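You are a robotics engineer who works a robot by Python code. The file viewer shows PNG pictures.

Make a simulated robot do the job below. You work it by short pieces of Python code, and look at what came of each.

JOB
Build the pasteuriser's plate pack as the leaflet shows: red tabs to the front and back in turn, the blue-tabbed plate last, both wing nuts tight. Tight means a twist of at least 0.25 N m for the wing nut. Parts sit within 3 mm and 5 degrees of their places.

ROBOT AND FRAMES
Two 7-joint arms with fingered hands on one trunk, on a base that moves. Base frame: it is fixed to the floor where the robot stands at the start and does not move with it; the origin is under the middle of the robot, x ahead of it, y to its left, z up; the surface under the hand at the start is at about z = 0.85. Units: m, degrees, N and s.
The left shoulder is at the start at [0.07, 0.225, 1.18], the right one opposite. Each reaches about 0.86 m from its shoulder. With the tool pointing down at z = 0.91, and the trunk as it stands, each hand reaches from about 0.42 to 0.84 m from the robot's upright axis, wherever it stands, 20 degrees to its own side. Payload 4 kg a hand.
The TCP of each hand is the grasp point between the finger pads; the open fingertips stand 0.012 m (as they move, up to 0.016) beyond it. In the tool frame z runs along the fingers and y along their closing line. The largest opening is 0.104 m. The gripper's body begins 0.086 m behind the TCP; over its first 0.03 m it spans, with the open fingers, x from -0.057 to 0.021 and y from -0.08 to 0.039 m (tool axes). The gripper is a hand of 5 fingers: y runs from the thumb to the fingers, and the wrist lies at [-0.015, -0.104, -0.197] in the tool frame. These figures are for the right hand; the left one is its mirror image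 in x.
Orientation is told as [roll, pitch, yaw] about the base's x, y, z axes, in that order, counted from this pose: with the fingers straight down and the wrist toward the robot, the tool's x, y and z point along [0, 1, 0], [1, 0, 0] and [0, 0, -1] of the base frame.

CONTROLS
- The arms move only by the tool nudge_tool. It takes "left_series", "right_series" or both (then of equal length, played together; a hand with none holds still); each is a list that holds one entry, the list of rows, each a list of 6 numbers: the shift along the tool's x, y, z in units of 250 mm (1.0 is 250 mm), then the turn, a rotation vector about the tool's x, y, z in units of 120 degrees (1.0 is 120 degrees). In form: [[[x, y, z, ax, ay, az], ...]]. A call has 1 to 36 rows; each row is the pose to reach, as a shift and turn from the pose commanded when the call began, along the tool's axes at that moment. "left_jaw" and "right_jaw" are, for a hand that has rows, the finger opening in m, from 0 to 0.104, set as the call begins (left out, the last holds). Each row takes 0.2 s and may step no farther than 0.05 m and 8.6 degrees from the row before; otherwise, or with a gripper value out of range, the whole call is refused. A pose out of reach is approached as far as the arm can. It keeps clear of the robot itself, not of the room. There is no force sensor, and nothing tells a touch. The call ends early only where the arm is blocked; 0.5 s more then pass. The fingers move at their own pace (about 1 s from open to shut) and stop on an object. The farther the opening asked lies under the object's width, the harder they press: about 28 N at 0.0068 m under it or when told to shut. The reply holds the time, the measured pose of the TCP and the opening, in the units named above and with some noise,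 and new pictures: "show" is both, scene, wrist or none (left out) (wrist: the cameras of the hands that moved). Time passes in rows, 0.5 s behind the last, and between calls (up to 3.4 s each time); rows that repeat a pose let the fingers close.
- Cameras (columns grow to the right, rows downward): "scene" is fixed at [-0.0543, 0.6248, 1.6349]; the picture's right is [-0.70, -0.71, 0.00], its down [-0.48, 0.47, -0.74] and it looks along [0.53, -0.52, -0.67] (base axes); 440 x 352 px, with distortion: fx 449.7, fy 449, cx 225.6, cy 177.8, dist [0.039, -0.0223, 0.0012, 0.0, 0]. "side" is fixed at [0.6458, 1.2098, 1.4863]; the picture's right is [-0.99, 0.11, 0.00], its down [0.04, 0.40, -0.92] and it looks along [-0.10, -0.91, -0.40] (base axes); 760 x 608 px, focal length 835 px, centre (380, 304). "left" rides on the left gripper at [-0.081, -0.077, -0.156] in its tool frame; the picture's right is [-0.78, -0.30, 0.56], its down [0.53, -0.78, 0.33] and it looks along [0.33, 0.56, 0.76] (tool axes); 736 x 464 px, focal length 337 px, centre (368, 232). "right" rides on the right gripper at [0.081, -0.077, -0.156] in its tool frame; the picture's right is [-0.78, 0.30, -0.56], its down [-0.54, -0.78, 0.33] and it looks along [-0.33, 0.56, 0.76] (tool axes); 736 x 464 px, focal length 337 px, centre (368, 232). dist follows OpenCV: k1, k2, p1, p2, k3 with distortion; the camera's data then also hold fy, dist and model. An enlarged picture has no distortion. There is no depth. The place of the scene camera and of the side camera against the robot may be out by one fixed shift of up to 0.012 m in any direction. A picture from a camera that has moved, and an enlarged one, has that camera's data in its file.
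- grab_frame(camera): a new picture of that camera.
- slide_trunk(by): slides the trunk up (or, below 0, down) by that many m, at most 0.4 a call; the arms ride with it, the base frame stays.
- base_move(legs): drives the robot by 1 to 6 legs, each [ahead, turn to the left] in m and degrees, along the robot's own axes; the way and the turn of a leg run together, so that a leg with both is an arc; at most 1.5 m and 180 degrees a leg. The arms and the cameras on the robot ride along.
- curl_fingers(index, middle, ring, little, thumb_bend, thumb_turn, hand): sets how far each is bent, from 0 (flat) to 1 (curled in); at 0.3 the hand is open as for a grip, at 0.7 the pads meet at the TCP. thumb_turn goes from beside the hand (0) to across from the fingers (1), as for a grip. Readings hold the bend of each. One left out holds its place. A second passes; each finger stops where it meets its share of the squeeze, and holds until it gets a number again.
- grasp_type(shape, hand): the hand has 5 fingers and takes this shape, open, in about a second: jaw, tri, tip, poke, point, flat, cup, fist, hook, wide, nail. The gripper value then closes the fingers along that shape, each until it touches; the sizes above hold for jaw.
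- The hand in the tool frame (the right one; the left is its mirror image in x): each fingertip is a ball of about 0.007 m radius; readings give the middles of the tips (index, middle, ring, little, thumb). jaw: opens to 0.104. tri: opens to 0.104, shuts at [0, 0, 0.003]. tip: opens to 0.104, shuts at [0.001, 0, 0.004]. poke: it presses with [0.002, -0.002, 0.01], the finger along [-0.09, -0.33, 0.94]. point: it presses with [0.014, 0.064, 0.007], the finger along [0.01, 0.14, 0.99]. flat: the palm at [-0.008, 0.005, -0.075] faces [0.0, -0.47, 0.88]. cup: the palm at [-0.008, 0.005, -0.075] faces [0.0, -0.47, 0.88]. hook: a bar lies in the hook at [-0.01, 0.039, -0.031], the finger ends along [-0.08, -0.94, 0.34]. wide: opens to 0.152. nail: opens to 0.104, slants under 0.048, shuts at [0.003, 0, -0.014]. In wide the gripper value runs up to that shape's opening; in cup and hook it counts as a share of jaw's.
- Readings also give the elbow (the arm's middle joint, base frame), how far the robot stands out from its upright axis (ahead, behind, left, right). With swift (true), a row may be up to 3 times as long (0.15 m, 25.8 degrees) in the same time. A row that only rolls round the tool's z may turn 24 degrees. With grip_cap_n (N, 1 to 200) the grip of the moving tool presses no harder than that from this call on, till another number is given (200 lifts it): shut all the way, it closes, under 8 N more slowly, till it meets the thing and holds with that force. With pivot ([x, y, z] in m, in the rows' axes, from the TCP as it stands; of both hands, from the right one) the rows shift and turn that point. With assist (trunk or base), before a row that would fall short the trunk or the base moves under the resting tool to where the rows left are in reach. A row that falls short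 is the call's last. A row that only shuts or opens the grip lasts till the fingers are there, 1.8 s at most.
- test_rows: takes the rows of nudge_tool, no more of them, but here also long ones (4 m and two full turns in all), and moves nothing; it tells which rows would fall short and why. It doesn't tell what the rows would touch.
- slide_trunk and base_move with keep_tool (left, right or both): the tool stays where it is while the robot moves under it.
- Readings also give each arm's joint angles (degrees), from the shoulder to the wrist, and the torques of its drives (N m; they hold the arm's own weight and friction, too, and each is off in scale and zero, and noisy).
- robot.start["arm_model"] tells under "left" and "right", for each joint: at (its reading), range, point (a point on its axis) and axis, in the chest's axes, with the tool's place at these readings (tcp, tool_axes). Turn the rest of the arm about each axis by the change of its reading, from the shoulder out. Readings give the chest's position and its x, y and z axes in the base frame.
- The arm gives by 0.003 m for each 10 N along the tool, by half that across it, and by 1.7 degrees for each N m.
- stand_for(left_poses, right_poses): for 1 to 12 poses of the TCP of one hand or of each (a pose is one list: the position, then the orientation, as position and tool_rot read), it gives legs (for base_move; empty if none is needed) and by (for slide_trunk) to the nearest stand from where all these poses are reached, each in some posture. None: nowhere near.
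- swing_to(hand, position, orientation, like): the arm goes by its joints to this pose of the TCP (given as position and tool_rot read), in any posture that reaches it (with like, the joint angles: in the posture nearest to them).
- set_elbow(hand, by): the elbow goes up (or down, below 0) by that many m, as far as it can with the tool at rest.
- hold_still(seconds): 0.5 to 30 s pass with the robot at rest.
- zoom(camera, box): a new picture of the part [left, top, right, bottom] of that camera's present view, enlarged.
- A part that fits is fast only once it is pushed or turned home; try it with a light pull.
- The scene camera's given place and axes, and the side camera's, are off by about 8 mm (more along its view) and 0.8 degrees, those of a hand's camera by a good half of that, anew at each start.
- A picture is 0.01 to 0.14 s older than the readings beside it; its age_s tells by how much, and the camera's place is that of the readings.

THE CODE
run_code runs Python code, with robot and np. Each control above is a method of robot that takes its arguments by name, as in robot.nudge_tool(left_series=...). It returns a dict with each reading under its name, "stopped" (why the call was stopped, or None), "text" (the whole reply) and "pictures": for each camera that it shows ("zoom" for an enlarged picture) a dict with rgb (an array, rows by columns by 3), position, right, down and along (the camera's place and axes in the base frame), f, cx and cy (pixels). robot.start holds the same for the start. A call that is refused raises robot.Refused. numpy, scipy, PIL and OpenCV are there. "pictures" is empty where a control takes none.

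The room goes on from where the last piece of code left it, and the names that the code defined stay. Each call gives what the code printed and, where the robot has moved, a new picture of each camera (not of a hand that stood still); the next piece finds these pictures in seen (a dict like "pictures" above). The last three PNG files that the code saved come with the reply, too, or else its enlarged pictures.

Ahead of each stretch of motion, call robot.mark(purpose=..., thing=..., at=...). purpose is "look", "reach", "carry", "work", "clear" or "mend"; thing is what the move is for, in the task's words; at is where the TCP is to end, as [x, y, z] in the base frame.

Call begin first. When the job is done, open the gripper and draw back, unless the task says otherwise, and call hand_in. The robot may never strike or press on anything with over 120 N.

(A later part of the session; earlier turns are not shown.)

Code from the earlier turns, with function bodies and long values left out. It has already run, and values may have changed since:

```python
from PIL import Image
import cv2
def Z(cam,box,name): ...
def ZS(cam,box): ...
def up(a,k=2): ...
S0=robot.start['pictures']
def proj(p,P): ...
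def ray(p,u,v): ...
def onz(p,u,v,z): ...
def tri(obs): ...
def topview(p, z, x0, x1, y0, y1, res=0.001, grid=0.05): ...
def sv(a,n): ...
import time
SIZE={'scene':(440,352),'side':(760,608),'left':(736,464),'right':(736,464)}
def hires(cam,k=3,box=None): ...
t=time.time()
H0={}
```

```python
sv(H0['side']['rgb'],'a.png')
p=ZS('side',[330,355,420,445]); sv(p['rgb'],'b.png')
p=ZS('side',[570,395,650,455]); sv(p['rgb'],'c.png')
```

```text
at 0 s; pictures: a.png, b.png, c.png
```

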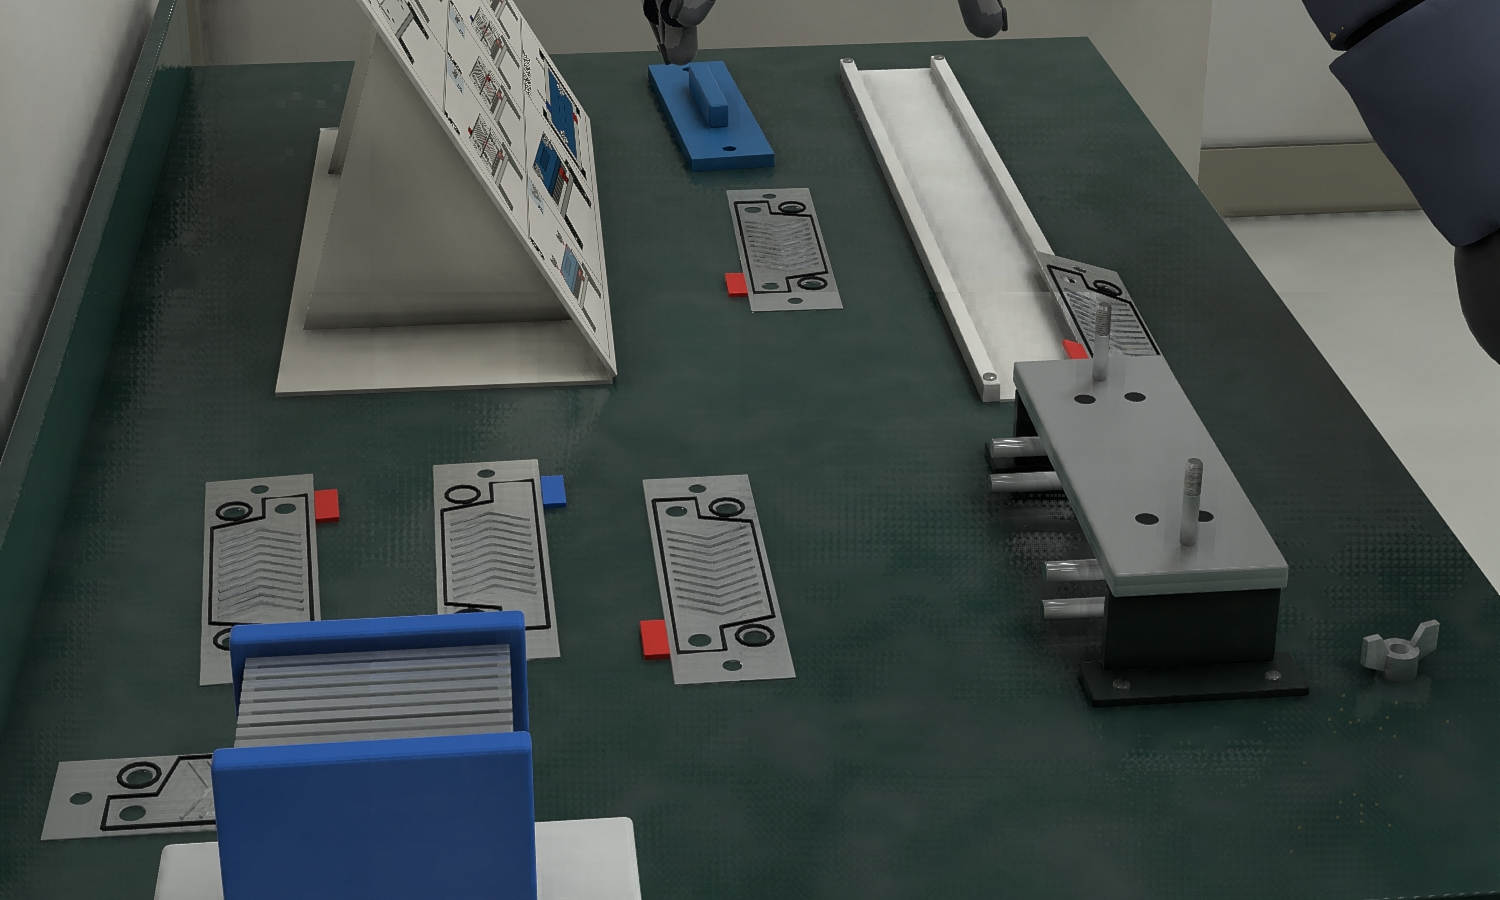

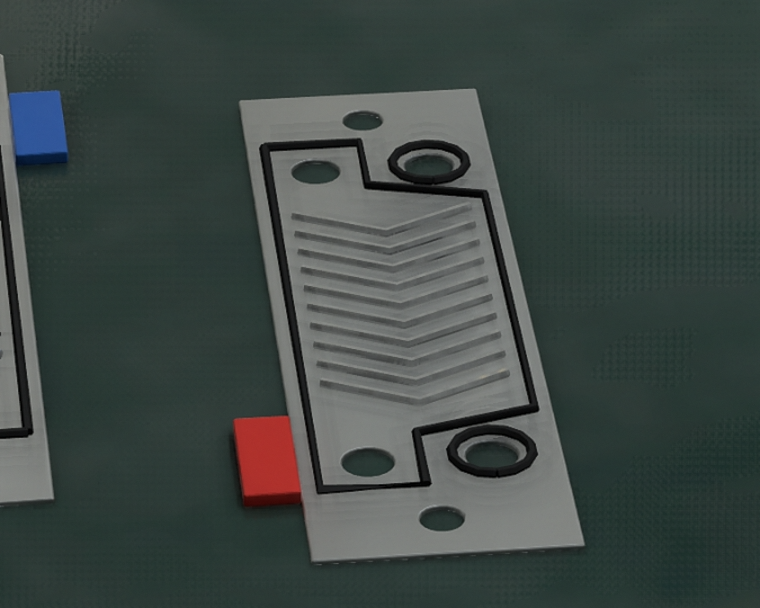

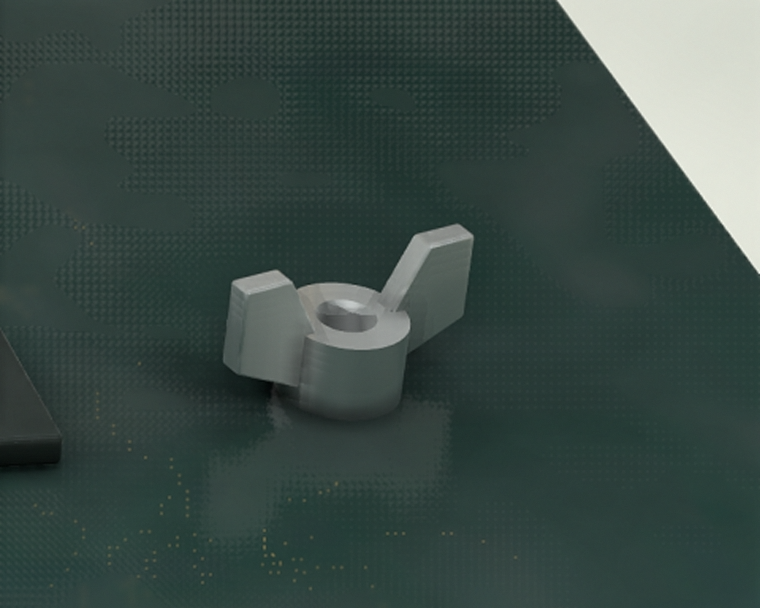

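```python
from scipy.optimize import least_squares
from scipy.spatial.transform import Rotation as Rot
from scipy import ndimage as ndi
def blob(p,u,v,r=28):
    im=p['rgb'].astype(float).mean(2); u0,v0=int(u),int(v)
    x0,y0=max(0,u0-r),max(0,v0-r); w=im[y0:v0+r,x0:u0+r]
    dk=np.median(im[v0-1:v0+2,u0-1:u0+2]); br=np.percentile(w,70)
    m=w<(dk+br)/2; lab,n=ndi.label(m); l=lab[v0-y0,u0-x0]
    if l==0: return u,v
    mm=ndi.binary_fill_holes(lab==l)
    if mm[0].any() or mm[-1].any() or mm[:,0].any() or mm[:,-1].any(): return u,v
    cy,cx=ndi.center_of_mass(mm); 
    if np.hypot(cx+x0+.5-u,cy+y0+.5-v)>4: return u,v
    return cx+x0+.5,cy+y0+.5
raw={'left':{'B':dict(H1=(627,169),H2=(328,393),P1=(602,216),P2=(380,381),K1=(697,181),K2=(611,123),K3=(281,377),K4=(336,443)),
'U':dict(H1=(825,317),H2=(451,543),K1=(913,340),K2=(806,258),K3=(395,516),K4=(461,604)),
'A':dict(H1=(531,769),H2=(972,552),P1=(564,716),P2=(877,559),K1=(466,728),K2=(541,843),K4=(948,478)),
'C':dict(H1=(255,638),H2=(128,411),P1=(214,615),P2=(125,450),K1=(220,686),K2=(315,631),K3=(158,371),K4=(84,421))},
'right':{'B':dict(H1=(594,441),H2=(186,201),P1=(531,432),P2=(226,256),K1=(592,498),K2=(649,419),K3=(201,145),K4=(97,218)),
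'U':dict(H1=(437,633),K1=(425,703),K2=(510,601)),'A':dict(H2=(136,827),P2=(94,761),K4=(241,778),K3=(109,919)),
'D':dict(H1=(637,1327),P1=(712,1312),K1=(649,1235))},
'scene':{'B':dict(H1=(521,289),P1=(510,312)),'U':dict(H1=(640,363),K1=(682,373),K2=(627,337)),
'A':dict(H1=(517,604),H2=(724,462),P1=(533,572),P2=(684,470),K1=(471,591),K2=(531,642),K3=(770,474),K4=(708,432)),
'C':dict(H2=(142,429),P2=(145,457),K3=(171,401),K4=(96,441)),
'D':dict(H1=(1052,357),H2=(1202,253),P1=(1062,332),P2=(1168,258),K1=(1009,347),K2=(1073,384),K3=(1245,262),K4=(1182,230))},
'side':{'B':dict(H1=(260,489),P1=(285,508),K1=(312,474),K2=(205,482),K3=(200,685)),'U':dict(H1=(486,473),K1=(537,459),K2=(433,465),K4=(560,657)),
'A':dict(H1=(732,665),H2=(697,488),P1=(699,640),P2=(677,511),K1=(675,684),K2=(795,677),K3=(747,475),K4=(643,480)),
'C':dict(H2=(81,798),P2=(132,813),K3=(59,762),K4=(41,840)),
'D':dict(H1=(795,300),H2=(769,196),P1=(770,286),P2=(752,210),K1=(752,311),K2=(843,308),K3=(808,188),K4=(727,190))}}
OBS=[]
for c in raw:
    for o in raw[c]:
        for k,(u,v) in raw[c][o].items():
            if k[0]!='K': u,v=blob(H0[c],u,v)
            OBS.append((c,o,k,u,v))
def corr(p,e):
    # e: shift (camera axes), rotation vector (camera axes)
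    R=np.stack([p['right'],p['down'],p['along']],1); U_,_,V_=np.linalg.svd(R); R=U_@V_
    q=dict(p); q['position']=p['position']+R@e[:3]; R2=R@Rot.from_rotvec(e[3:]).as_matrix()
    q['right'],q['down'],q['along']=R2.T; return q
def feat(g):
    a,b,c,w,l=g
    return dict(H1=(0,a,0),H2=(0,-a,0),P1=(c,b,0),P2=(c,-b,0),K1=(w,l,0),K2=(-w,l,0),K3=(-w,-l,0),K4=(w,-l,0))
def Rz(d): return Rot.from_euler('z',d,degrees=True).as_matrix()
cams=['left','right','scene','side']; objs='ABCDU'
def unpack(x):
    E={c:x[6*i:6*i+6] for i,c in enumerate(cams)}; O={o:x[24+3*i:27+3*i] for i,o in enumerate(objs)}
    return E,O,x[39],x[40:45]
def res(x):
    E,O,z,g=unpack(x); F=feat(g); Q={c:corr(H0[c],E[c]) for c in cams}; r=[]
    for c,o,k,u,v in OBS:
        P=np.array([O[o][0],O[o][1],z])+Rz(O[o][2])@F[k]
        r+=list((proj(Q[c],P)[0]-[u,v])/(1.0 if k[0]=='K' else 0.5))
    for c in cams:
        s=(0.003,0.005) if c in('left','right') else (0.008,0.009)
        r+=list(E[c][:3]/s[0])+list(E[c][3:]/s[1])
    return np.array(r)
x0=np.r_[np.zeros(24),.54,.13,0,.76,.1,180,.74,.29,90,.46,-.27,0,.65,.1,180,.85,.086,.063,.013,.029,.099]
s=least_squares(res,x0,x_scale='jac'); E,O,z,g=unpack(s.x)
np.set_printoptions(precision=4,suppress=True,linewidth=160)
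print(E,O,z,g,np.sqrt(np.mean(s.fun**2)),sep='\n'); print(np.sqrt(np.diag(np.linalg.inv(s.jac.T@s.jac))))
```

```text
{'left': array([-0.0015, -0.0012,  0.0008, -0.0019, -0.0026,  0.0004]), 'right': array([-0.0004,  0.0035, -0.0006,  0.0072,  0.0004, -0.0021]), 'scene': array([-0.0096,  0.0005, -0.0004,  0.0016,  0.0055,  0.0033]), 'side': array([-0.0042, -0.0034,  0.0014, -0.0095, -0.0054, -0.0013])}
{'A': array([0.544 , 0.1387, 0.1101]), 'B': array([  0.767 ,   0.1156, 184.0077]), 'C': array([ 0.7456,  0.2984, 89.8434]), 'D': array([ 0.4599, -0.2632, -1.4957]), 'U': array([  0.6526,   0.1106, 181.0839])}
0.8536929606145784
[0.0853 0.0622 0.013  0.0278 0.0982]
0.418191913798133
[0.0021 0.0021 0.002  0.0022 0.0019 0.0024 0.0023 0.0022 0.0022 0.0023 0.0025 0.0024 0.0029 0.0029 0.0043 0.0015 0.0023 0.0019 0.0036 0.0028 0.006  0.0007
 0.0026 0.0013 0.0022 0.0021 0.1625 0.0028 0.0023 0.1675 0.0027 0.0023 0.1765 0.0024 0.0033 0.1772 0.0024 0.0022 0.1712 0.0035 0.0005 0.0004 0.0001 0.0002
 0.0006]
at 0 s; pictures: none, as the robot has not moved
```

```python
CE=dict(E)
Q={c:corr(H0[c],CE[c]) for c in cams}
sc,sd=Q['scene'],Q['side']
def T(n,a,b): 
    X,r=tri([(sc,*a),(sd,*b)]); print(n,X,r); return X
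T('port back R',blob(sc,932,589),blob(sd,1085,399))
T('port front R',blob(sc,969,614),blob(sd,1135,397))
T('stud top R',(985,527),(1104,306))
T('stud foot R',(980,579),(1100,377))
T('corner back R',(952,521),(1015,363))
T('rail screw',(1034,516),(989,377))
T('rail screw2',(1482,159),(847,61))
T('rail screw3',(1568,196),(938,58))
T('nut L hole',(865,961),(1401,648))
T('cover hole L',(1235,194),(729,148))
T('cover corner',(1259,217),(774,153))
T('cover corner',(1190,193),(691,159))
T('cover corner',(1382,106),(723,61))
T('cover corner',(1318,82),(649,66))
T('handle',(1273,157),(727,105))
T('E H2',(1292,470),(1078,265))
T('E K4',(1272,431),(1036,252))
print('nutR',tri([(sc,1208,64),(Q['right'],1406,1277)]))
for n,uv in dict(portBL=(1146,519),studL=(1188,541),cBL=(1114,574),cFL=(1287,566),cFR=(1164,357)).items(): print(n,onz(sd,*uv,0.912))
sv(up(ZS('side',[470,295,560,375])['rgb'],1.5),'a.png')
sv(up(ZS('scene',[290,160,364,220])['rgb'],2.5),'b.png')
sv(up(ZS('scene',[320,70,394,130])['rgb'],2.5),'c.png')
```

```text
port back R [0.3482 0.0872 0.9129] [array([-0., -0.]), array([0., 0.])]
port front R [0.3222 0.0874 0.913 ] [array([0. , 0.2]), array([-0.1, -0.2])]
stud top R [0.3351 0.0642 0.9541] [array([-0. , -0.3]), array([0.2, 0.2])]
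stud foot R [0.3345 0.0632 0.9131] [array([-0. , -0.1]), array([0. , 0.1])]
corner back R [0.3745 0.0393 0.912 ] [array([0. , 0.6]), array([-0.4, -0.6])]
rail screw [ 0.3703 -0.0385  0.865 ] [array([-0. , -0.4]), array([0.2, 0.3])]
rail screw2 [ 0.3689 -0.5886  0.8644] [array([-0. , -0.1]), array([0. , 0.1])]
rail screw3 [ 0.299  -0.5873  0.865 ] [array([0. , 0.3]), array([-0.2, -0.3])]
nut L hole [0.2386 0.2596 0.8658] [array([0. , 0.6]), array([-0.4, -0.4])]
cover hole L [ 0.4774 -0.417   0.8629] [array([-0. , -0.5]), array([0.3, 0.5])]
cover corner [ 0.4477 -0.4033  0.8635] [array([-0. , -0.1]), array([0.1, 0.1])]
cover corner [ 0.5049 -0.3987  0.8613] [array([-0.1, -2.8]), array([1.5, 2.6])]
cover corner [ 0.4627 -0.6029  0.8632] [array([0. , 0.3]), array([-0.2, -0.3])]
cover corner [ 0.5196 -0.6009  0.8618] [array([0. , 0.1]), array([-0.1, -0.1])]
handle [ 0.4742 -0.4574  0.8792] [array([-0.1, -1.5]), array([0.8, 1.4])]
E H2 [ 0.2834 -0.1869  0.8643] [array([-0.1, -2.2]), array([1.3, 1.8])]
E K4 [ 0.3081 -0.201   0.8697] [array([0. , 0.7]), array([-0.4, -0.5])]
nutR (array([ 0.6024, -0.5659,  0.8576]), [array([-1.1,  0.7]), array([1.5, 1.5])])
portBL [0.3484 0.2101 0.912 ]
studL [0.3345 0.2321 0.912 ]
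cBL [0.3755 0.2575 0.912 ]
cFL [0.2963 0.2587 0.912 ]
cFR [0.2944 0.0409 0.912 ]
at 0 s; pictures: a.png, b.png, c.png
```

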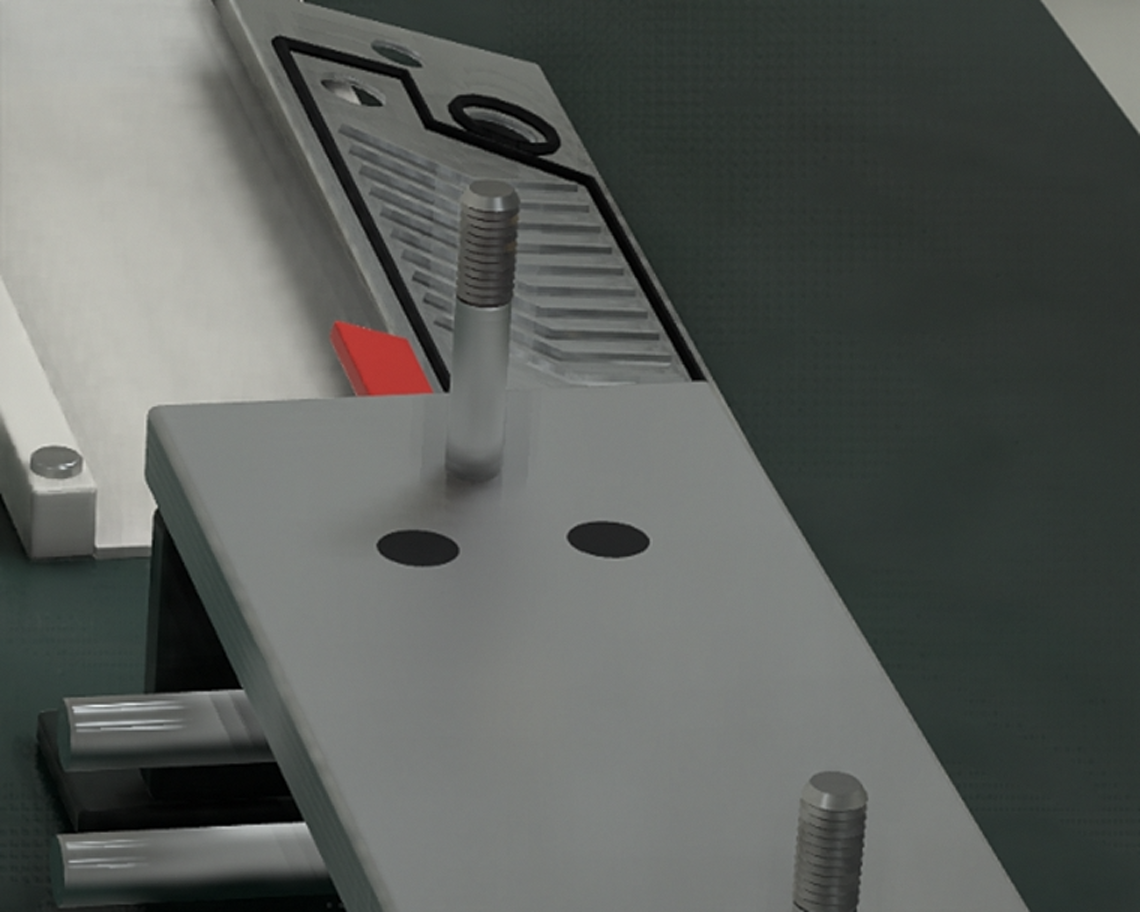

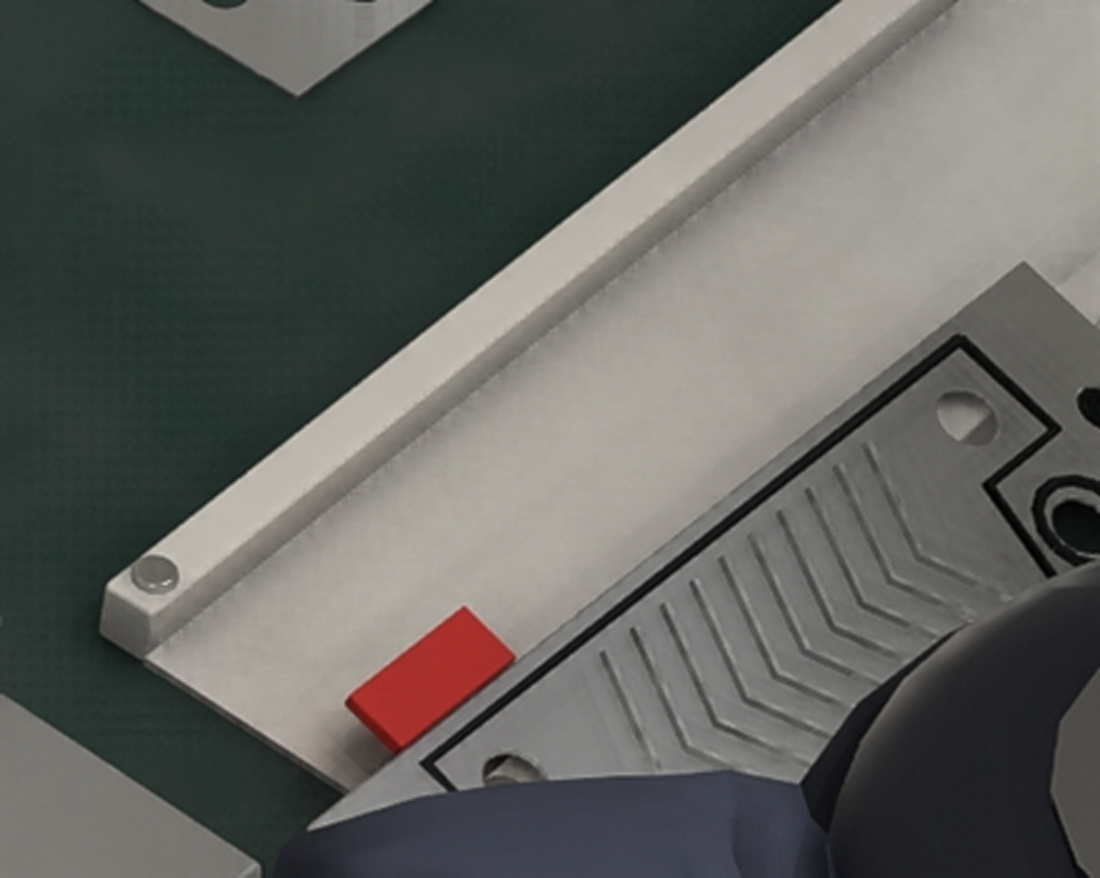

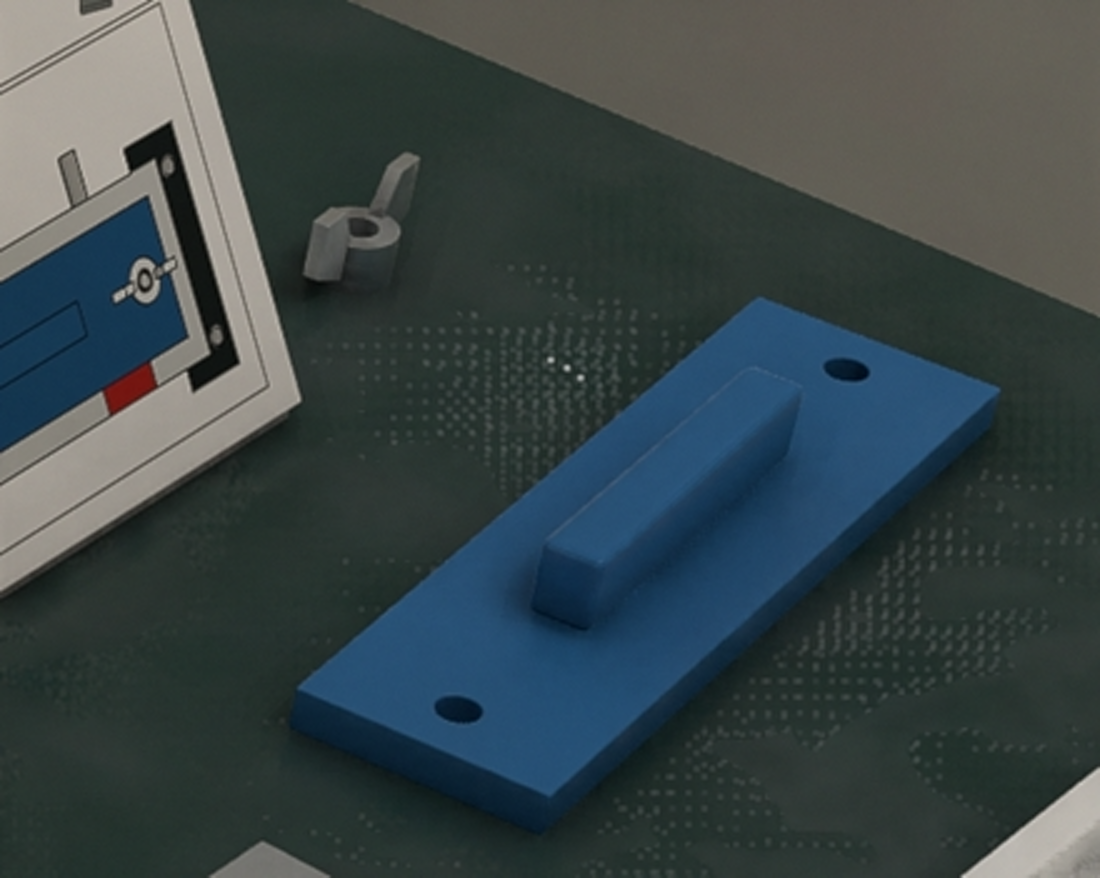

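```python
AM=robot.start['arm_model']
R0=np.array([[0,1,0],[1,0,0],[0,0,-1.]]).T
def Rtool(rpy): return Rot.from_euler('xyz',rpy,degrees=True).as_matrix()@R0
def rpy_of(R): return Rot.from_matrix(R@R0.T).as_euler('xyz',degrees=True)
def fk(h,q,chest=np.array([0,0,1.18]),allp=False):
    m=AM[h]; R=np.eye(3); t=np.zeros(3); pts=[]
    for i in range(7):
        a=np.array(m['axis'][i]); a=a/np.linalg.norm(a); p=np.array(m['point'][i])
        pts.append(R@p+t+chest)
        Ri=Rot.from_rotvec(a*np.radians(q[i]-m['at'][i])).as_matrix()
        t=t+R@(p-Ri@p); R=R@Ri
    P=R@np.array(m['tcp'])+t+chest; Rt=R@np.array(m['tool_axes']).T
    return (P,Rt,pts) if allp else (P,Rt)
def ik(h,P,R,q0,chest=np.array([0,0,1.18]),w=0.002,margin=3):
    rg=np.array(AM[h]['range']); lo,hi=rg[:,0]+margin,rg[:,1]-margin
    q0=np.clip(q0,lo+1e-3,hi-1e-3)
    def f(q):
        p,r=fk(h,q,chest); return np.r_[(p-P)*100,Rot.from_matrix(r@R.T).as_rotvec()*20,(q-q0)*w]
    s=least_squares(f,q0,bounds=(lo,hi),max_nfev=60); return s.x,np.linalg.norm(s.fun[:6])
print(robot.stand_for(left_poses=[[0.767,0.116,0.86,0,0,4],[0.335,0.148,0.92,0,0,0],[0.335,0.148,0.99,0,0,0],[0.544,0.139,0.86,0,0,0]])['text'])
print(robot.stand_for(left_poses=[[0.746,0.298,0.86,0,0,-90],[0.335,0.148,0.92,0,0,0],[0.335,0.148,0.99,0,0,0]])['text'])
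print(robot.stand_for(left_poses=[[0.653,0.11,0.86,0,0,0],[0.335,0.148,0.92,0,0,180],[0.335,0.148,0.99,0,0,180]])['text'])
print(robot.stand_for(right_poses=[[0.46,-0.263,0.86,0,0,0],[0.335,0.148,0.92,0,0,180],[0.335,0.148,0.99,0,0,180]])['text'])
print(robot.stand_for(right_poses=[[0.46,-0.263,0.86,0,0,0],[0.335,0.148,0.92,0,0,0],[0.335,0.148,0.99,0,0,0],[0.283,-0.1,0.87,0,-18,0]])['text'])
for h in ['left','right']:
  for zc in [1.18,1.28,1.36,1.44]:
    ch=np.array([0,0,zc]); print(h,zc)
    for sgn in [1,-1]:
        q=np.array(AM[h]['at']); out=[]
        for yaw in range(0,241,20):
            q,e=ik(h,np.array([0.335,0.148,0.95]),Rtool([0,0,sgn*yaw]),q,ch)
            out.append('%d:%s'%(sgn*yaw,'ok' if e<0.05 else '%.1f'%e))
            if yaw in(0,180): out.append(str(np.round(q)))
        print('  ',' '.join(out))
```

```text
legs: [[0.0, -63.4], [0.3354, 0.0], [0.0, 63.4]]
by: 0.0
legs: [[0.0, -90.0], [-0.75, 0.0]]
by: -0.1
legs: []
by: 0.0
legs: [[0.0, -90.0], [-0.075, 0.0], [0.0, 90.0]]
by: 0.0
legs: []
by: 0.1
left 1.18
   0:5.5 [  63.   41.  -68.  141.   52. -112.   85.] 20:4.2 40:2.0 60:1.0 80:0.3 100:2.2 120:5.5 140:9.2 160:13.1 180:16.9 [ 115.   30. -144.   95.  157.  -84.  169.] 200:20.1 220:22.3 240:21.8
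   0:5.5 [  63.   41.  -68.  141.   52. -112.   85.] -20:5.3 -40:3.8 -60:1.5 -80:ok -100:ok -120:ok -140:ok -160:ok -180:ok [  67.   38.  -68.  114.  114. -112.  -97.] -200:ok -220:ok -240:ok
left 1.28
   0:3.0 [  26.   42.  -60.  141.   12. -102.   69.] 20:1.7 40:ok 60:0.9 80:4.1 100:7.6 120:11.2 140:10.2 160:12.9 180:15.5 [  99.   31. -144.   90.  155.  -74.  169.] 200:17.5 220:18.7 240:18.4
   0:3.0 [  26.   42.  -60.  141.   12. -102.   69.] -20:2.8 -40:1.3 -60:ok -80:ok -100:ok -120:ok -140:ok -160:ok -180:ok [  53.   37.  -69.  109.   98. -110. -106.] -200:ok -220:ok -240:ok
left 1.36
   0:ok [ 19.  49. -71. 137.  -3. -85.  78.] 20:ok 40:ok 60:ok 80:ok 100:1.9 120:5.3 140:8.3 160:10.6 180:11.9 [ -14.  -20.   -6.  118.  -27. -112.  169.] 200:13.9 220:17.1 240:20.8
   0:ok [ 19.  49. -71. 137.  -3. -85.  78.] -20:ok -40:ok -60:ok -80:ok -100:ok -120:ok -140:ok -160:ok -180:ok [  62.   36.  -93.  101.   98.  -91. -115.] -200:ok -220:ok -240:ok
left 1.44
   0:ok [ 14.  47. -73. 123. -11. -73.  81.] 20:ok 40:ok 60:ok 80:ok 100:ok 120:1.9 140:4.6 160:6.6 180:7.7 [  -5.  -20.    3.   99.  -24. -112.  169.] 200:10.1 220:13.4 240:4.5
   0:ok [ 14.  47. -73. 123. -11. -73.  81.] -20:ok -40:ok -60:ok -80:ok -100:ok -120:ok -140:ok -160:ok -180:ok [  69.   29. -115.   90.  104.  -73. -124.] -200:ok -220:ok -240:ok
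right 1.18
   0:ok [  82.  -12.  -92.  111. -130.  112.  -64.] 20:ok 40:ok 60:ok 80:ok 100:1.5 120:ok 140:ok 160:1.9 180:5.1 [ 129.  -20. -141.   88. -161.  -63. -146.] 200:8.4 220:12.4 240:17.7
   0:ok [  82.  -12.  -92.  111. -130.  112.  -64.] -20:ok -40:1.2 -60:2.4 -80:2.9 -100:2.8 -120:2.1 -140:0.8 -160:ok -180:ok [ 83. -11. -87.  73. -61.  95.  86.] -200:ok -220:ok -240:ok
right 1.28
   0:ok [  58.   -9.  -95.  107. -157.  112.  -76.] 20:ok 40:ok 60:ok 80:ok 100:0.3 120:ok 140:0.7 160:3.7 180:7.1 [ 117.  -20. -144.   91. -161.  -47. -152.] 200:10.6 220:15.1 240:20.8
   0:ok [  58.   -9.  -95.  107. -157.  112.  -76.] -20:ok -40:1.0 -60:2.3 -80:2.9 -100:2.8 -120:2.2 -140:1.0 -160:ok -180:ok [ 65. -12. -83.  68. -81.  99.  82.] -200:ok -220:ok -240:ok
right 1.36
   0:ok [  54.   -8. -104.   99. -161.  102.  -72.] 20:ok 40:ok 60:ok 80:ok 100:ok 120:0.6 140:3.4 160:6.5 180:9.8 [ 108.  -20. -144.   93. -161.  -31. -157.] 200:13.3 220:17.9 240:23.5
   0:ok [  54.   -8. -104.   99. -161.  102.  -72.] -20:ok -40:0.3 -60:1.9 -80:2.7 -100:2.9 -120:2.5 -140:1.6 -160:0.1 -180:ok [ 57. -14. -85.  59. -89.  95.  73.] -200:ok -220:ok -240:ok
right 1.44
   0:ok [  53.  -10. -115.   88. -161.   90.  -64.] 20:ok 40:ok 60:ok 80:ok 100:ok 120:2.4 140:5.7 160:9.4 180:13.2 [  91.  -14. -144.   90. -161.  -16. -168.] 200:16.8 220:21.4 240:26.7
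   0:ok [  53.  -10. -115.   88. -161.   90.  -64.] -20:ok -40:ok -60:1.3 -80:2.7 -100:3.3 -120:3.3 -140:2.7 -160:1.4 -180:ok [ 49. -19. -85.  43. -97.  91.  61.] -200:ok -220:ok -240:ok
at 0 s; pictures: scene, side
```

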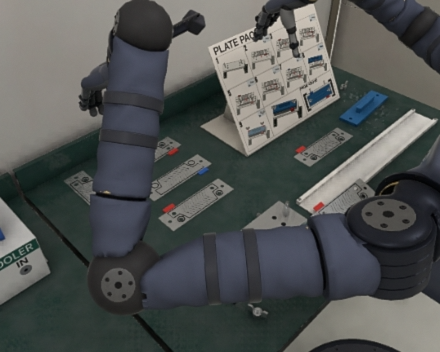

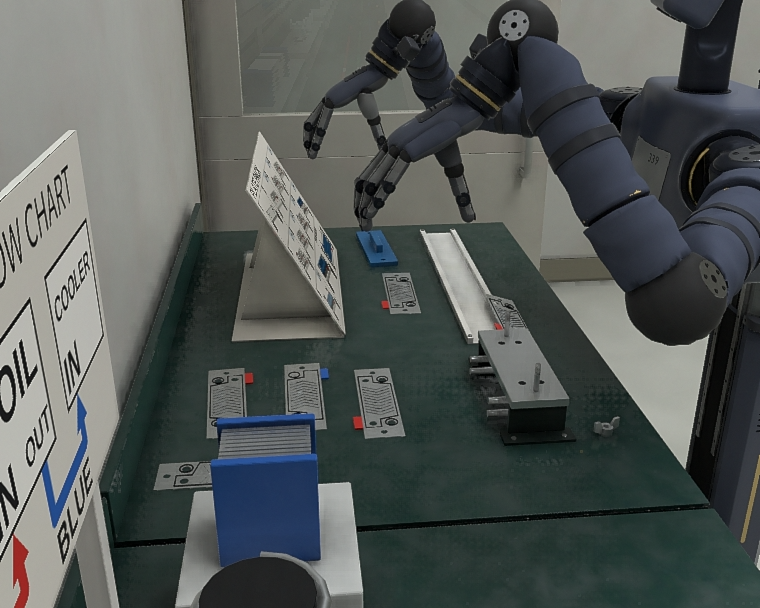

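```python
rng=np.random.default_rng(0)
def reach(h,P,rpy,zc,n=6):
    best=None; rg=np.array(AM[h]['range'])
    seeds=[np.array(AM[h]['at'])]+[rng.uniform(rg[:,0],rg[:,1]) for _ in range(n)]
    for q0 in seeds:
        q,e=ik(h,np.array(P),Rtool(rpy),q0,np.array([0,0,zc]),w=0.0005)
        if e<0.05: return q,e
        if best is None or e<best[1]: best=(q,e)
    return best
T_=[('left','A',[.544,.139,.86],[0,0,0]),('left','A180',[.544,.139,.86],[0,0,180]),('left','B',[.767,.116,.86],[0,0,4]),('left','C-90',[.746,.298,.86],[0,0,-90]),('left','C90',[.746,.298,.86],[0,0,90]),
('left','U',[.653,.11,.86],[0,0,0]),('left','D',[.46,-.263,.86],[0,0,0]),('left','E',[.283,-.1,.87],[0,-18,0]),('left','E180',[.283,-.1,.87],[0,18,180]),('left','frame',[.335,.148,.92],[0,0,0]),('left','frame hi',[.335,.148,1.0],[0,0,0]),
('right','D',[.46,-.263,.86],[0,0,0]),('right','D180',[.46,-.263,.86],[0,0,180]),('right','E',[.283,-.1,.87],[0,-18,0]),('right','E180',[.283,-.1,.87],[0,18,180]),('right','cover',[.484,-.5,.87],[0,0,0]),('right','nutR',[.602,-.566,.86],[0,0,0]),('left','nutL',[.239,.26,.86],[0,0,-45])]
for h,n,P,o in T_:
    out=[]
    for zc in [1.24,1.28,1.32,1.36,1.40,1.44]:
        q,e=reach(h,P,o,zc,3); out.append('ok(%d)'%q[3] if e<0.05 else '%.1f'%e)
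    print(h,n,out)
```

```text
left A ['ok(105)', 'ok(101)', 'ok(95)', 'ok(89)', 'ok(82)', 'ok(73)']
left A180 ['ok(39)', 'ok(30)', '0.2', '1.3', '2.6', '4.0']
left B ['ok(30)', 'ok(12)', '1.2', '2.7', '4.4', '6.4']
left C-90 ['6.4', '7.2', '8.2', '9.3', '10.6', '12.0']
left C90 ['3.1', '4.0', '5.0', '6.3', '7.7', '9.3']
left U ['ok(78)', 'ok(73)', 'ok(67)', 'ok(59)', 'ok(49)', 'ok(35)']
left D ['2.2', '2.4', '2.8', '3.4', '4.3', '5.4']
left E ['ok(114)', 'ok(108)', 'ok(102)', 'ok(95)', 'ok(87)', 'ok(78)']
left E180 ['ok(98)', 'ok(94)', 'ok(89)', 'ok(84)', 'ok(77)', 'ok(69)']
left frame ['3.5', '1.4', 'ok(138)', 'ok(131)', 'ok(125)', 'ok(117)']
left frame hi ['5.4', '4.8', '3.5', '1.4', 'ok(138)', 'ok(131)']
right D ['ok(122)', 'ok(117)', 'ok(111)', 'ok(105)', 'ok(98)', 'ok(90)']
right D180 ['ok(76)', 'ok(71)', '5.4', 'ok(57)', 'ok(47)', 'ok(32)']
right E ['0.4', 'ok(134)', 'ok(127)', 'ok(119)', 'ok(111)', 'ok(102)']
right E180 ['ok(126)', 'ok(122)', 'ok(117)', 'ok(111)', 'ok(104)', 'ok(97)']
right cover ['ok(96)', 'ok(91)', 'ok(86)', 'ok(80)', 'ok(72)', 'ok(63)']
right nutR ['ok(55)', 'ok(48)', 'ok(39)', 'ok(24)', '1.0', '2.8']
left nutL ['0.7', 'ok(136)', 'ok(129)', 'ok(122)', 'ok(114)', 'ok(106)']
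at 0 s; pictures: none, as the robot has not moved
```

```python
r=robot.grab_frame(camera='left'); print(r['text'])
robot.mark(purpose='reach',thing='first red-tabbed plate',at=[0.544,0.139,0.86])
r=robot.grasp_type(shape='nail',hand='left'); print(r['text'])
sv(up(ZS('side',[345,130,495,250])['rgb'],1.5),'a.png')
```

```text
taken
time: 0.9
left_position: [0.5161, 0.3024, 1.1897]
left_tool_rot: [0.0, 0.0, -0.1]
left_finger_gap: 0.1035
left_shape: nail
left_bend: [0.31, 0.9, 0.92, 0.92, 0.3, 0.97]
left_fingertips: [[-0.0002, 0.0586, 0.0033], [0.0092, -0.003, -0.0424], [0.0249, -0.0072, -0.0503], [0.036, -0.0096, -0.0549], [0.0003, -0.0592, 0.0014]]
left_joint angles: [78.2, 51.5, -32.3, 107.9, 66.4, -112.0, 36.9]
left_joint torques: [13.18, 0.35, 4.55, -0.59, -0.65, 0.59, 0.01]
left_elbow: [0.2849, 0.4778, 1.1495]
right_position: [0.5656, -0.1435, 1.1557]
right_tool_rot: [0.0, 0.0, 0.0]
right_finger_gap: 0.1033
right_shape: jaw
right_bend: [0.3, 0.3, 0.3, 0.3, 0.3, 0.97]
right_fingertips: [[0.0052, 0.0577, 0.0026], [-0.0113, 0.0591, 0.0038], [-0.0277, 0.0591, -0.0005], [-0.0429, 0.0573, -0.0186], [0.0005, -0.0595, 0.0019]]
right_joint angles: [88.4, 33.9, -55.7, 102.4, -119.3, 105.1, -125.2]
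right_joint torques: [17.39, 0.41, 5.68, 0.18, -0.63, -0.51, 0.02]
right_elbow: [0.3507, -0.3949, 1.1814]
trunk travel left (down, up): [-0.675, 0.265]
robot x, y, heading: [0.0005, 0.0008, 0.2]
stands out: [0.641, 0.27, 0.558, 0.473]
chest position: [0.0003, 0.0002, 1.1806]
chest axes: [[1.0, 0.0, -0.0001], [0.0, 1.0, -0.0001], [0.0001, 0.0001, 1.0]]
at 1 s; pictures: scene, side, a.png
```

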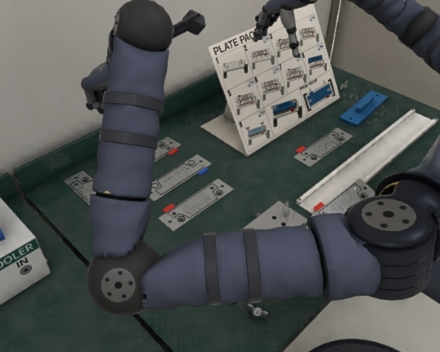

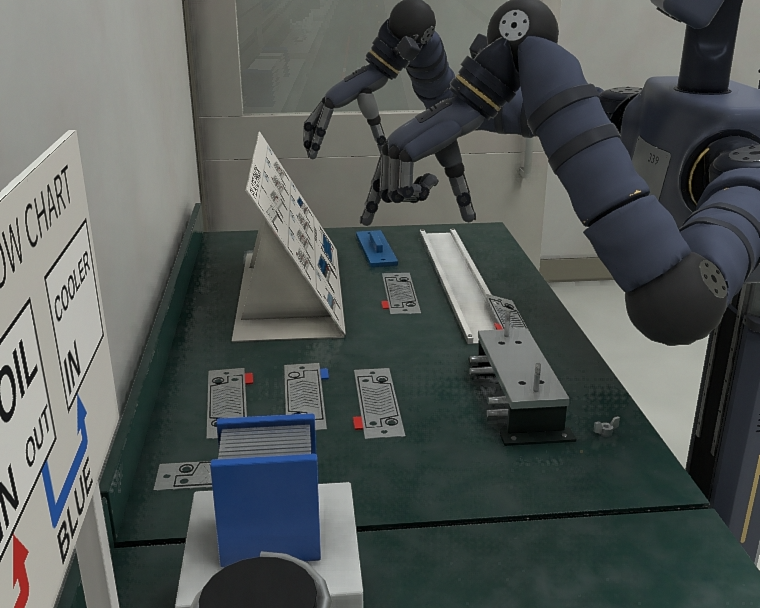

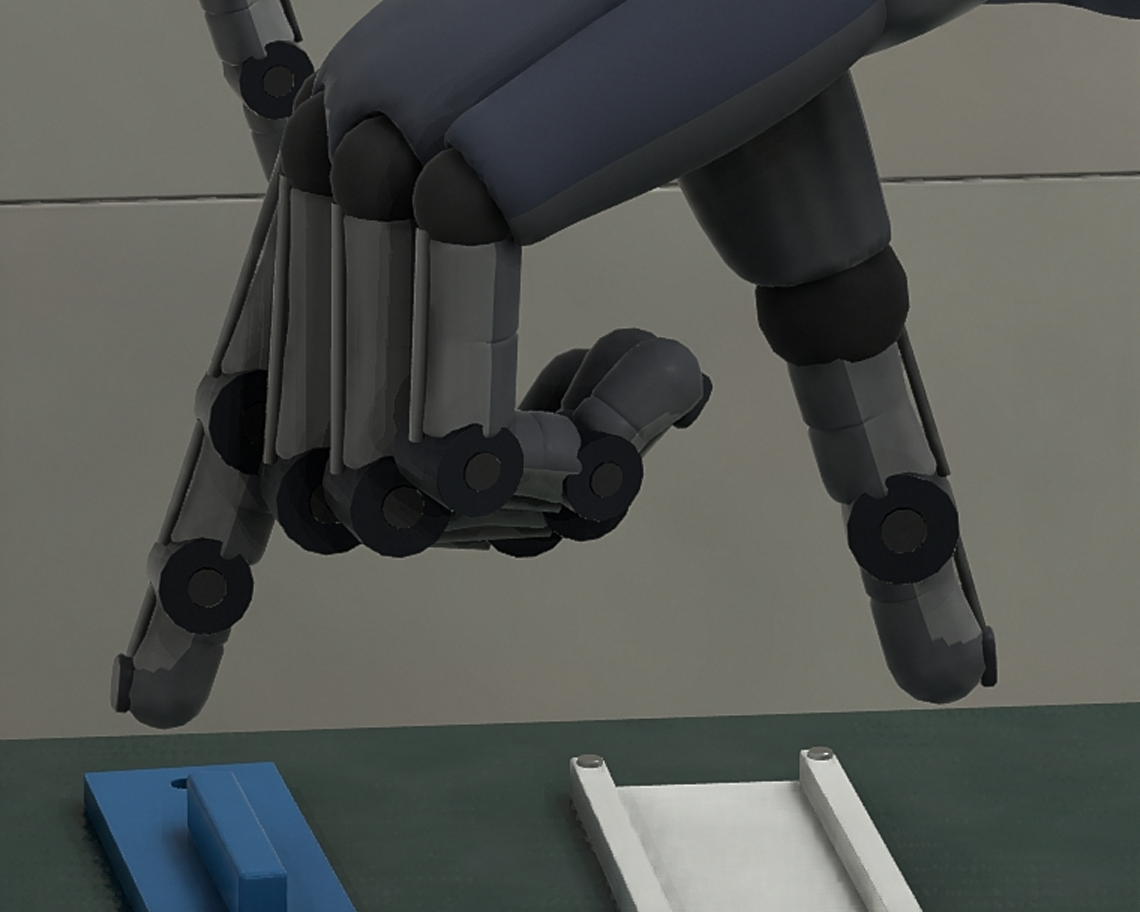

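```python
from scipy.interpolate import PchipInterpolator
CMD={'left':np.array([0.5161,0.3024,1.1897,0,0,-0.05]),'right':np.array([0.5655,-0.1435,1.1558,0,0,0.])}
LAST=r; LOG=[]
def path(p0,wps,step=0.04,ang=7.5,hold=0,nmin=2,ease=True):
    W=np.array([p0]+[list(w) for w in wps],float)
    d=np.array([max(np.linalg.norm(b[:3]-a[:3])/step,np.linalg.norm(b[3:]-a[3:])/ang,1e-3) for a,b in zip(W[:-1],W[1:])])
    f=PchipInterpolator(np.r_[0,np.cumsum(d)],W,axis=0) if len(W)>2 else (lambda s: W[0]+np.outer(s/d[0],W[1]-W[0]))
    ss=np.linspace(0,d.sum(),600); X=f(ss); dX=np.diff(X,axis=0)
    c=np.r_[0,np.cumsum(np.maximum(np.maximum(np.linalg.norm(dX[:,:3],axis=1)/step,np.linalg.norm(dX[:,3:],axis=1)/ang),1e-9))]
    n=max(nmin,int(np.ceil(c[-1]))+(2 if ease and c[-1]>2 else 0))
    while True:
        w=np.ones(n)
        if ease and n>=4: w[0]=0.35;w[1]=0.75;w[-1]=0.3;w[-2]=0.7
        if c[-1]*w.max()/w.sum()<=1.0001: break
        n+=1
    u=np.cumsum(w)/w.sum()*c[-1]
    out=np.stack([np.interp(u,c,X[:,j]) for j in range(6)],1)
    return np.vstack([out]+[out[-1:]]*hold)
def torows(p0,poses):
    Ra=Rtool(p0[3:]); rows=[]; prev=np.zeros(3)
    for p in poses:
        d=Ra.T@(p[:3]-p0[:3]); rv=Rot.from_matrix(Ra.T@Rtool(p[3:])).as_rotvec(); a=np.linalg.norm(rv)
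        if a>1e-6:
            c=[rv/a*(a+2*np.pi*k) for k in(-2,-1,0,1)]; rv=min(c,key=lambda v:np.linalg.norm(v-prev))
        prev=rv
        rows.append([float(v) for v in np.r_[d/0.25,np.degrees(rv)/120]])
    return rows
def meas(h,r=None):
    r=r or LAST; return np.r_[r[h+'_position'],r[h+'_tool_rot']]
def brief(r,hs):
    for h in hs:
        m=meas(h,r); e=m-CMD[h]; e[3:]=(e[3:]+180)%360-180
        print(h,'t',r['time'],'at',m,'err mm',np.round(e[:3]*1000,1),'deg',np.round(e[3:],1),'gap',r[h+'_finger_gap'],'stopped',r['stopped'])
        print('   tips',r[h+'_fingertips'][0],r[h+'_fingertips'][1],r[h+'_fingertips'][4],'q',r[h+'_joint angles'],'chest z',r['chest position'][2])
        print('   tau',r[h+'_joint torques'])
def play(P,jaw=None,quiet=False,**kw):
    # P: {hand: poses}
    global LAST
    n=max(len(v) for v in P.values())
    P={h:np.vstack([v]+[v[-1:]]*(n-len(v))) for h,v in P.items()}
    for i in range(0,n,36):
        a=dict(kw)
        for h,v in P.items():
            a[h+'_series']=[torows(CMD[h],v[i:i+36])]
            if jaw and h in jaw and jaw[h] is not None and i==0: a[h+'_jaw']=float(jaw[h])
        r=robot.nudge_tool(**a); LAST=r; LOG.append(r)
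        for h,v in P.items(): CMD[h]=v[i:i+36][-1].copy()
        if r['stopped']:
            print('STOPPED',r['text']); break
    if not quiet: brief(r,P.keys())
    return r
def go(h,wps,jaw=None,step=0.04,ang=7.5,hold=0,nmin=2,ease=True,**kw):
    return play({h:path(CMD[h],wps,step,ang,hold,nmin,ease)},{h:jaw},**kw)
def test(h,wps,p0=None,**kw):
    v=path(CMD[h] if p0 is None else p0,wps,**kw)
    if len(v)>36: v=v[np.round(np.linspace(0,len(v)-1,36)).astype(int)]
    t=robot.test_rows(**{h+'_series':[torows(CMD[h],v)]}); print(len(v),t['text']); return t
test('left',[[0.544,0.16,1.0,0,0,0],[0.544,0.139,0.86,0,0,0]])
```

```text
12 every row is in reach
left fingertips at the last pose, as now bent (base frame): [[0.602, 0.139, 0.856], [0.541, 0.148, 0.902], [0.536, 0.164, 0.909], [0.534, 0.175, 0.915], [0.485, 0.139, 0.857]]
at 1 s; pictures: scene, side
```

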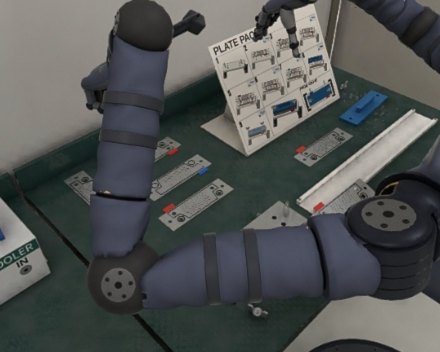

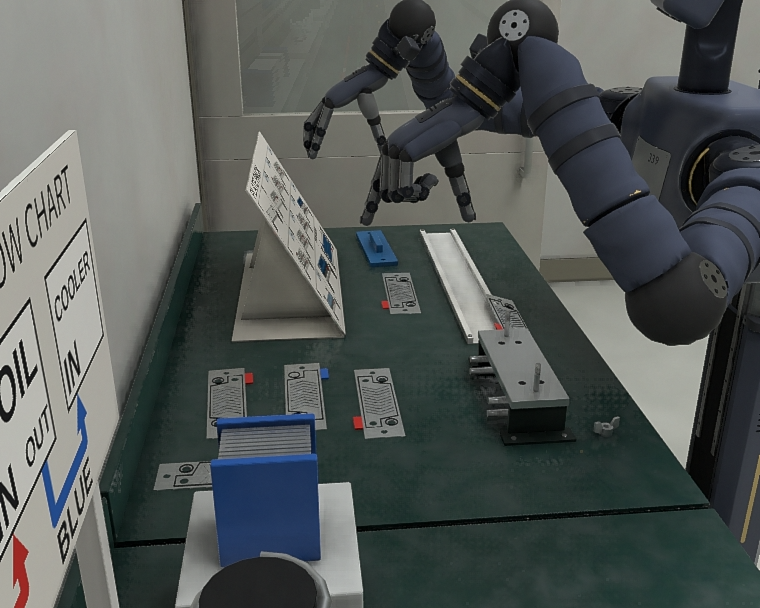

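```python
r=go('left',[[0.540,0.165,1.02,0,0,0],[0.544,0.139,0.915,0,0,0]],jaw=0.066)
print(r['left_elbow'],r['left_bend'])
p=ZS('side',[330,310,440,400]); sv(up(p['rgb'],1.5),'a.png')
```

```text
left t 3.6 at [ 0.544   0.1371  0.9127  0.      0.     -0.1   ] err mm [ 0.  -1.9 -2.3] deg [ 0.   0.  -0.1] gap 0.0659 stopped None
   tips [-0.0005, 0.0404, 0.0004] [0.0091, -0.0044, -0.0469] [-0.0008, -0.0401, -0.0008] q [58.1, 39.8, -64.4, 113.8, 35.8, -86.5, 63.4] chest z 1.1828
   tau [13.61, 0.9, 5.96, 2.37, -0.94, 0.41, 0.06]
[0.2993, 0.4224, 1.0503] [0.46, 0.93, 0.95, 0.96, 0.41, 1.0]
at 4 s; pictures: scene, left, side, a.png
```

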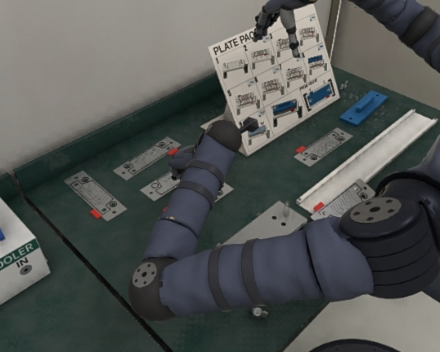

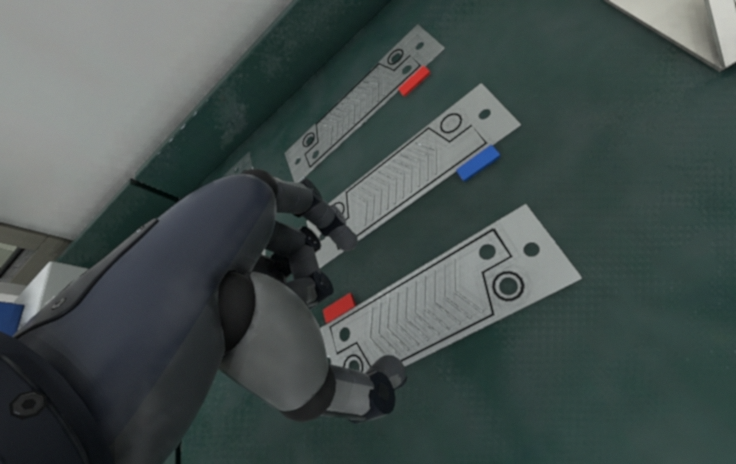

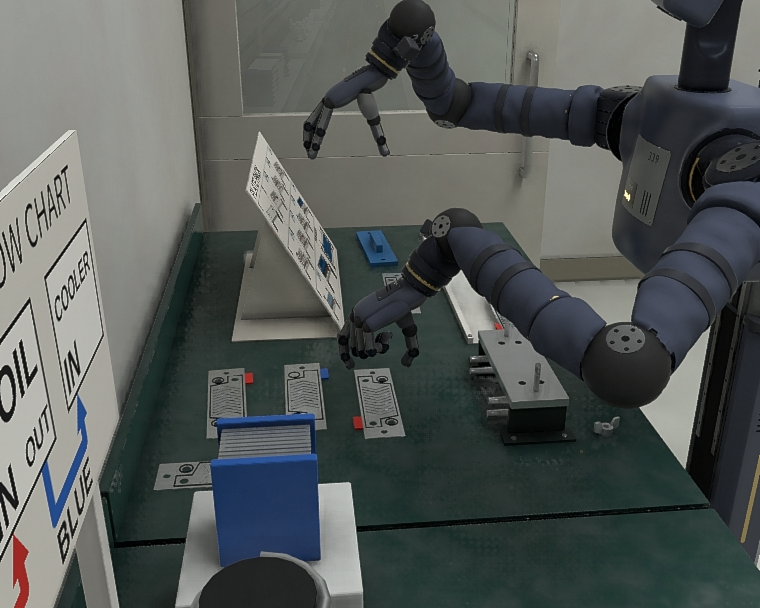

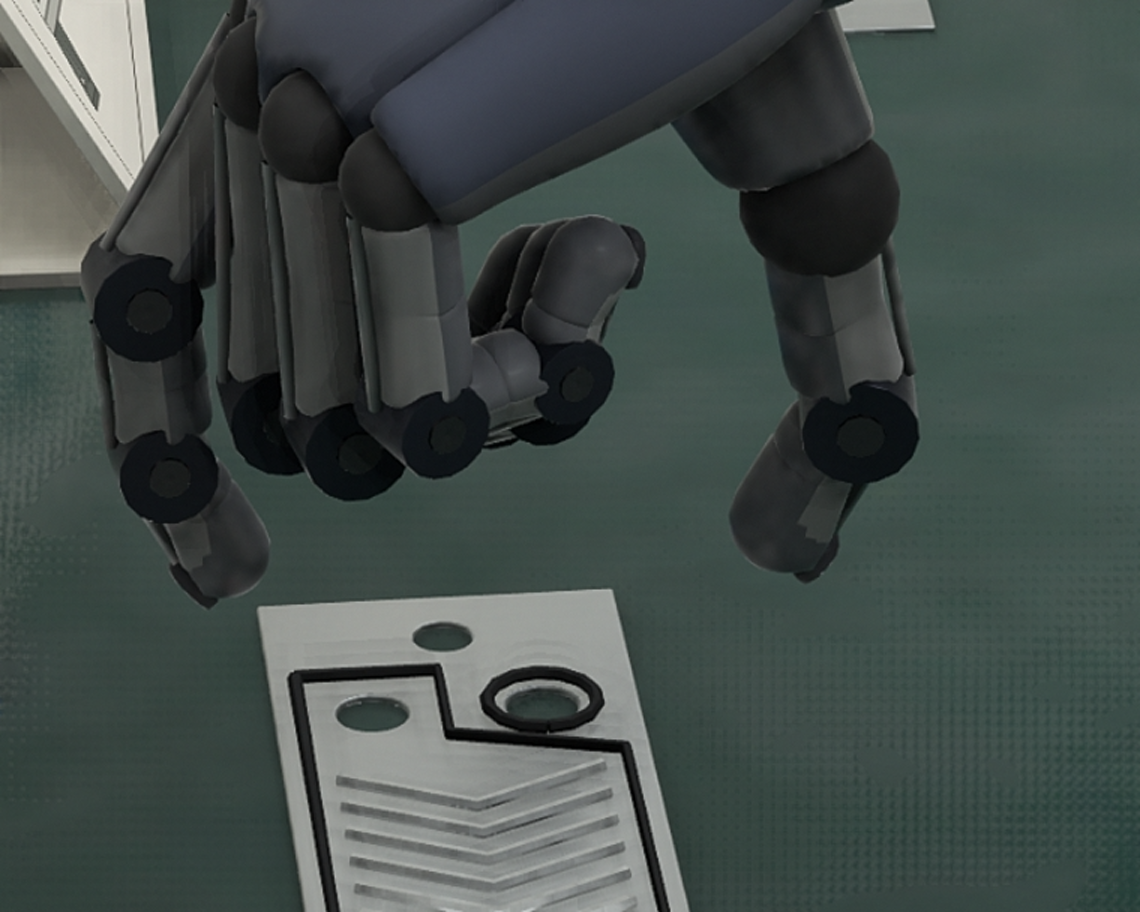

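```python
H1=hires('left',3,[270,10,600,430]); print(H1['position'],H1['rgb'].shape)
S1=hires('scene',5,[225,165,400,270])
sv(H1['rgb'],'a.png'); sv(S1['rgb'],'b.png')
for i in range(3):
    p=robot.grab_frame(camera='left')['pictures']['left']; print(p['position'],p['along'],p['right'])
print(r['pictures'].keys(), seen['left']['position'])
```

```text
[0.4666 0.0551 1.0687] (1259, 990, 3)
[0.4666 0.0551 1.0687] [ 0.5553  0.3355 -0.7609] [-0.2969 -0.7748 -0.5583]
[0.4666 0.0551 1.0687] [ 0.5553  0.3355 -0.7609] [-0.2969 -0.7748 -0.5583]
[0.4666 0.0551 1.0687] [ 0.5553  0.3355 -0.7609] [-0.2969 -0.7748 -0.5583]
dict_keys([]) [0.4666 0.0551 1.0687]
at 4 s; pictures: a.png, b.png
```

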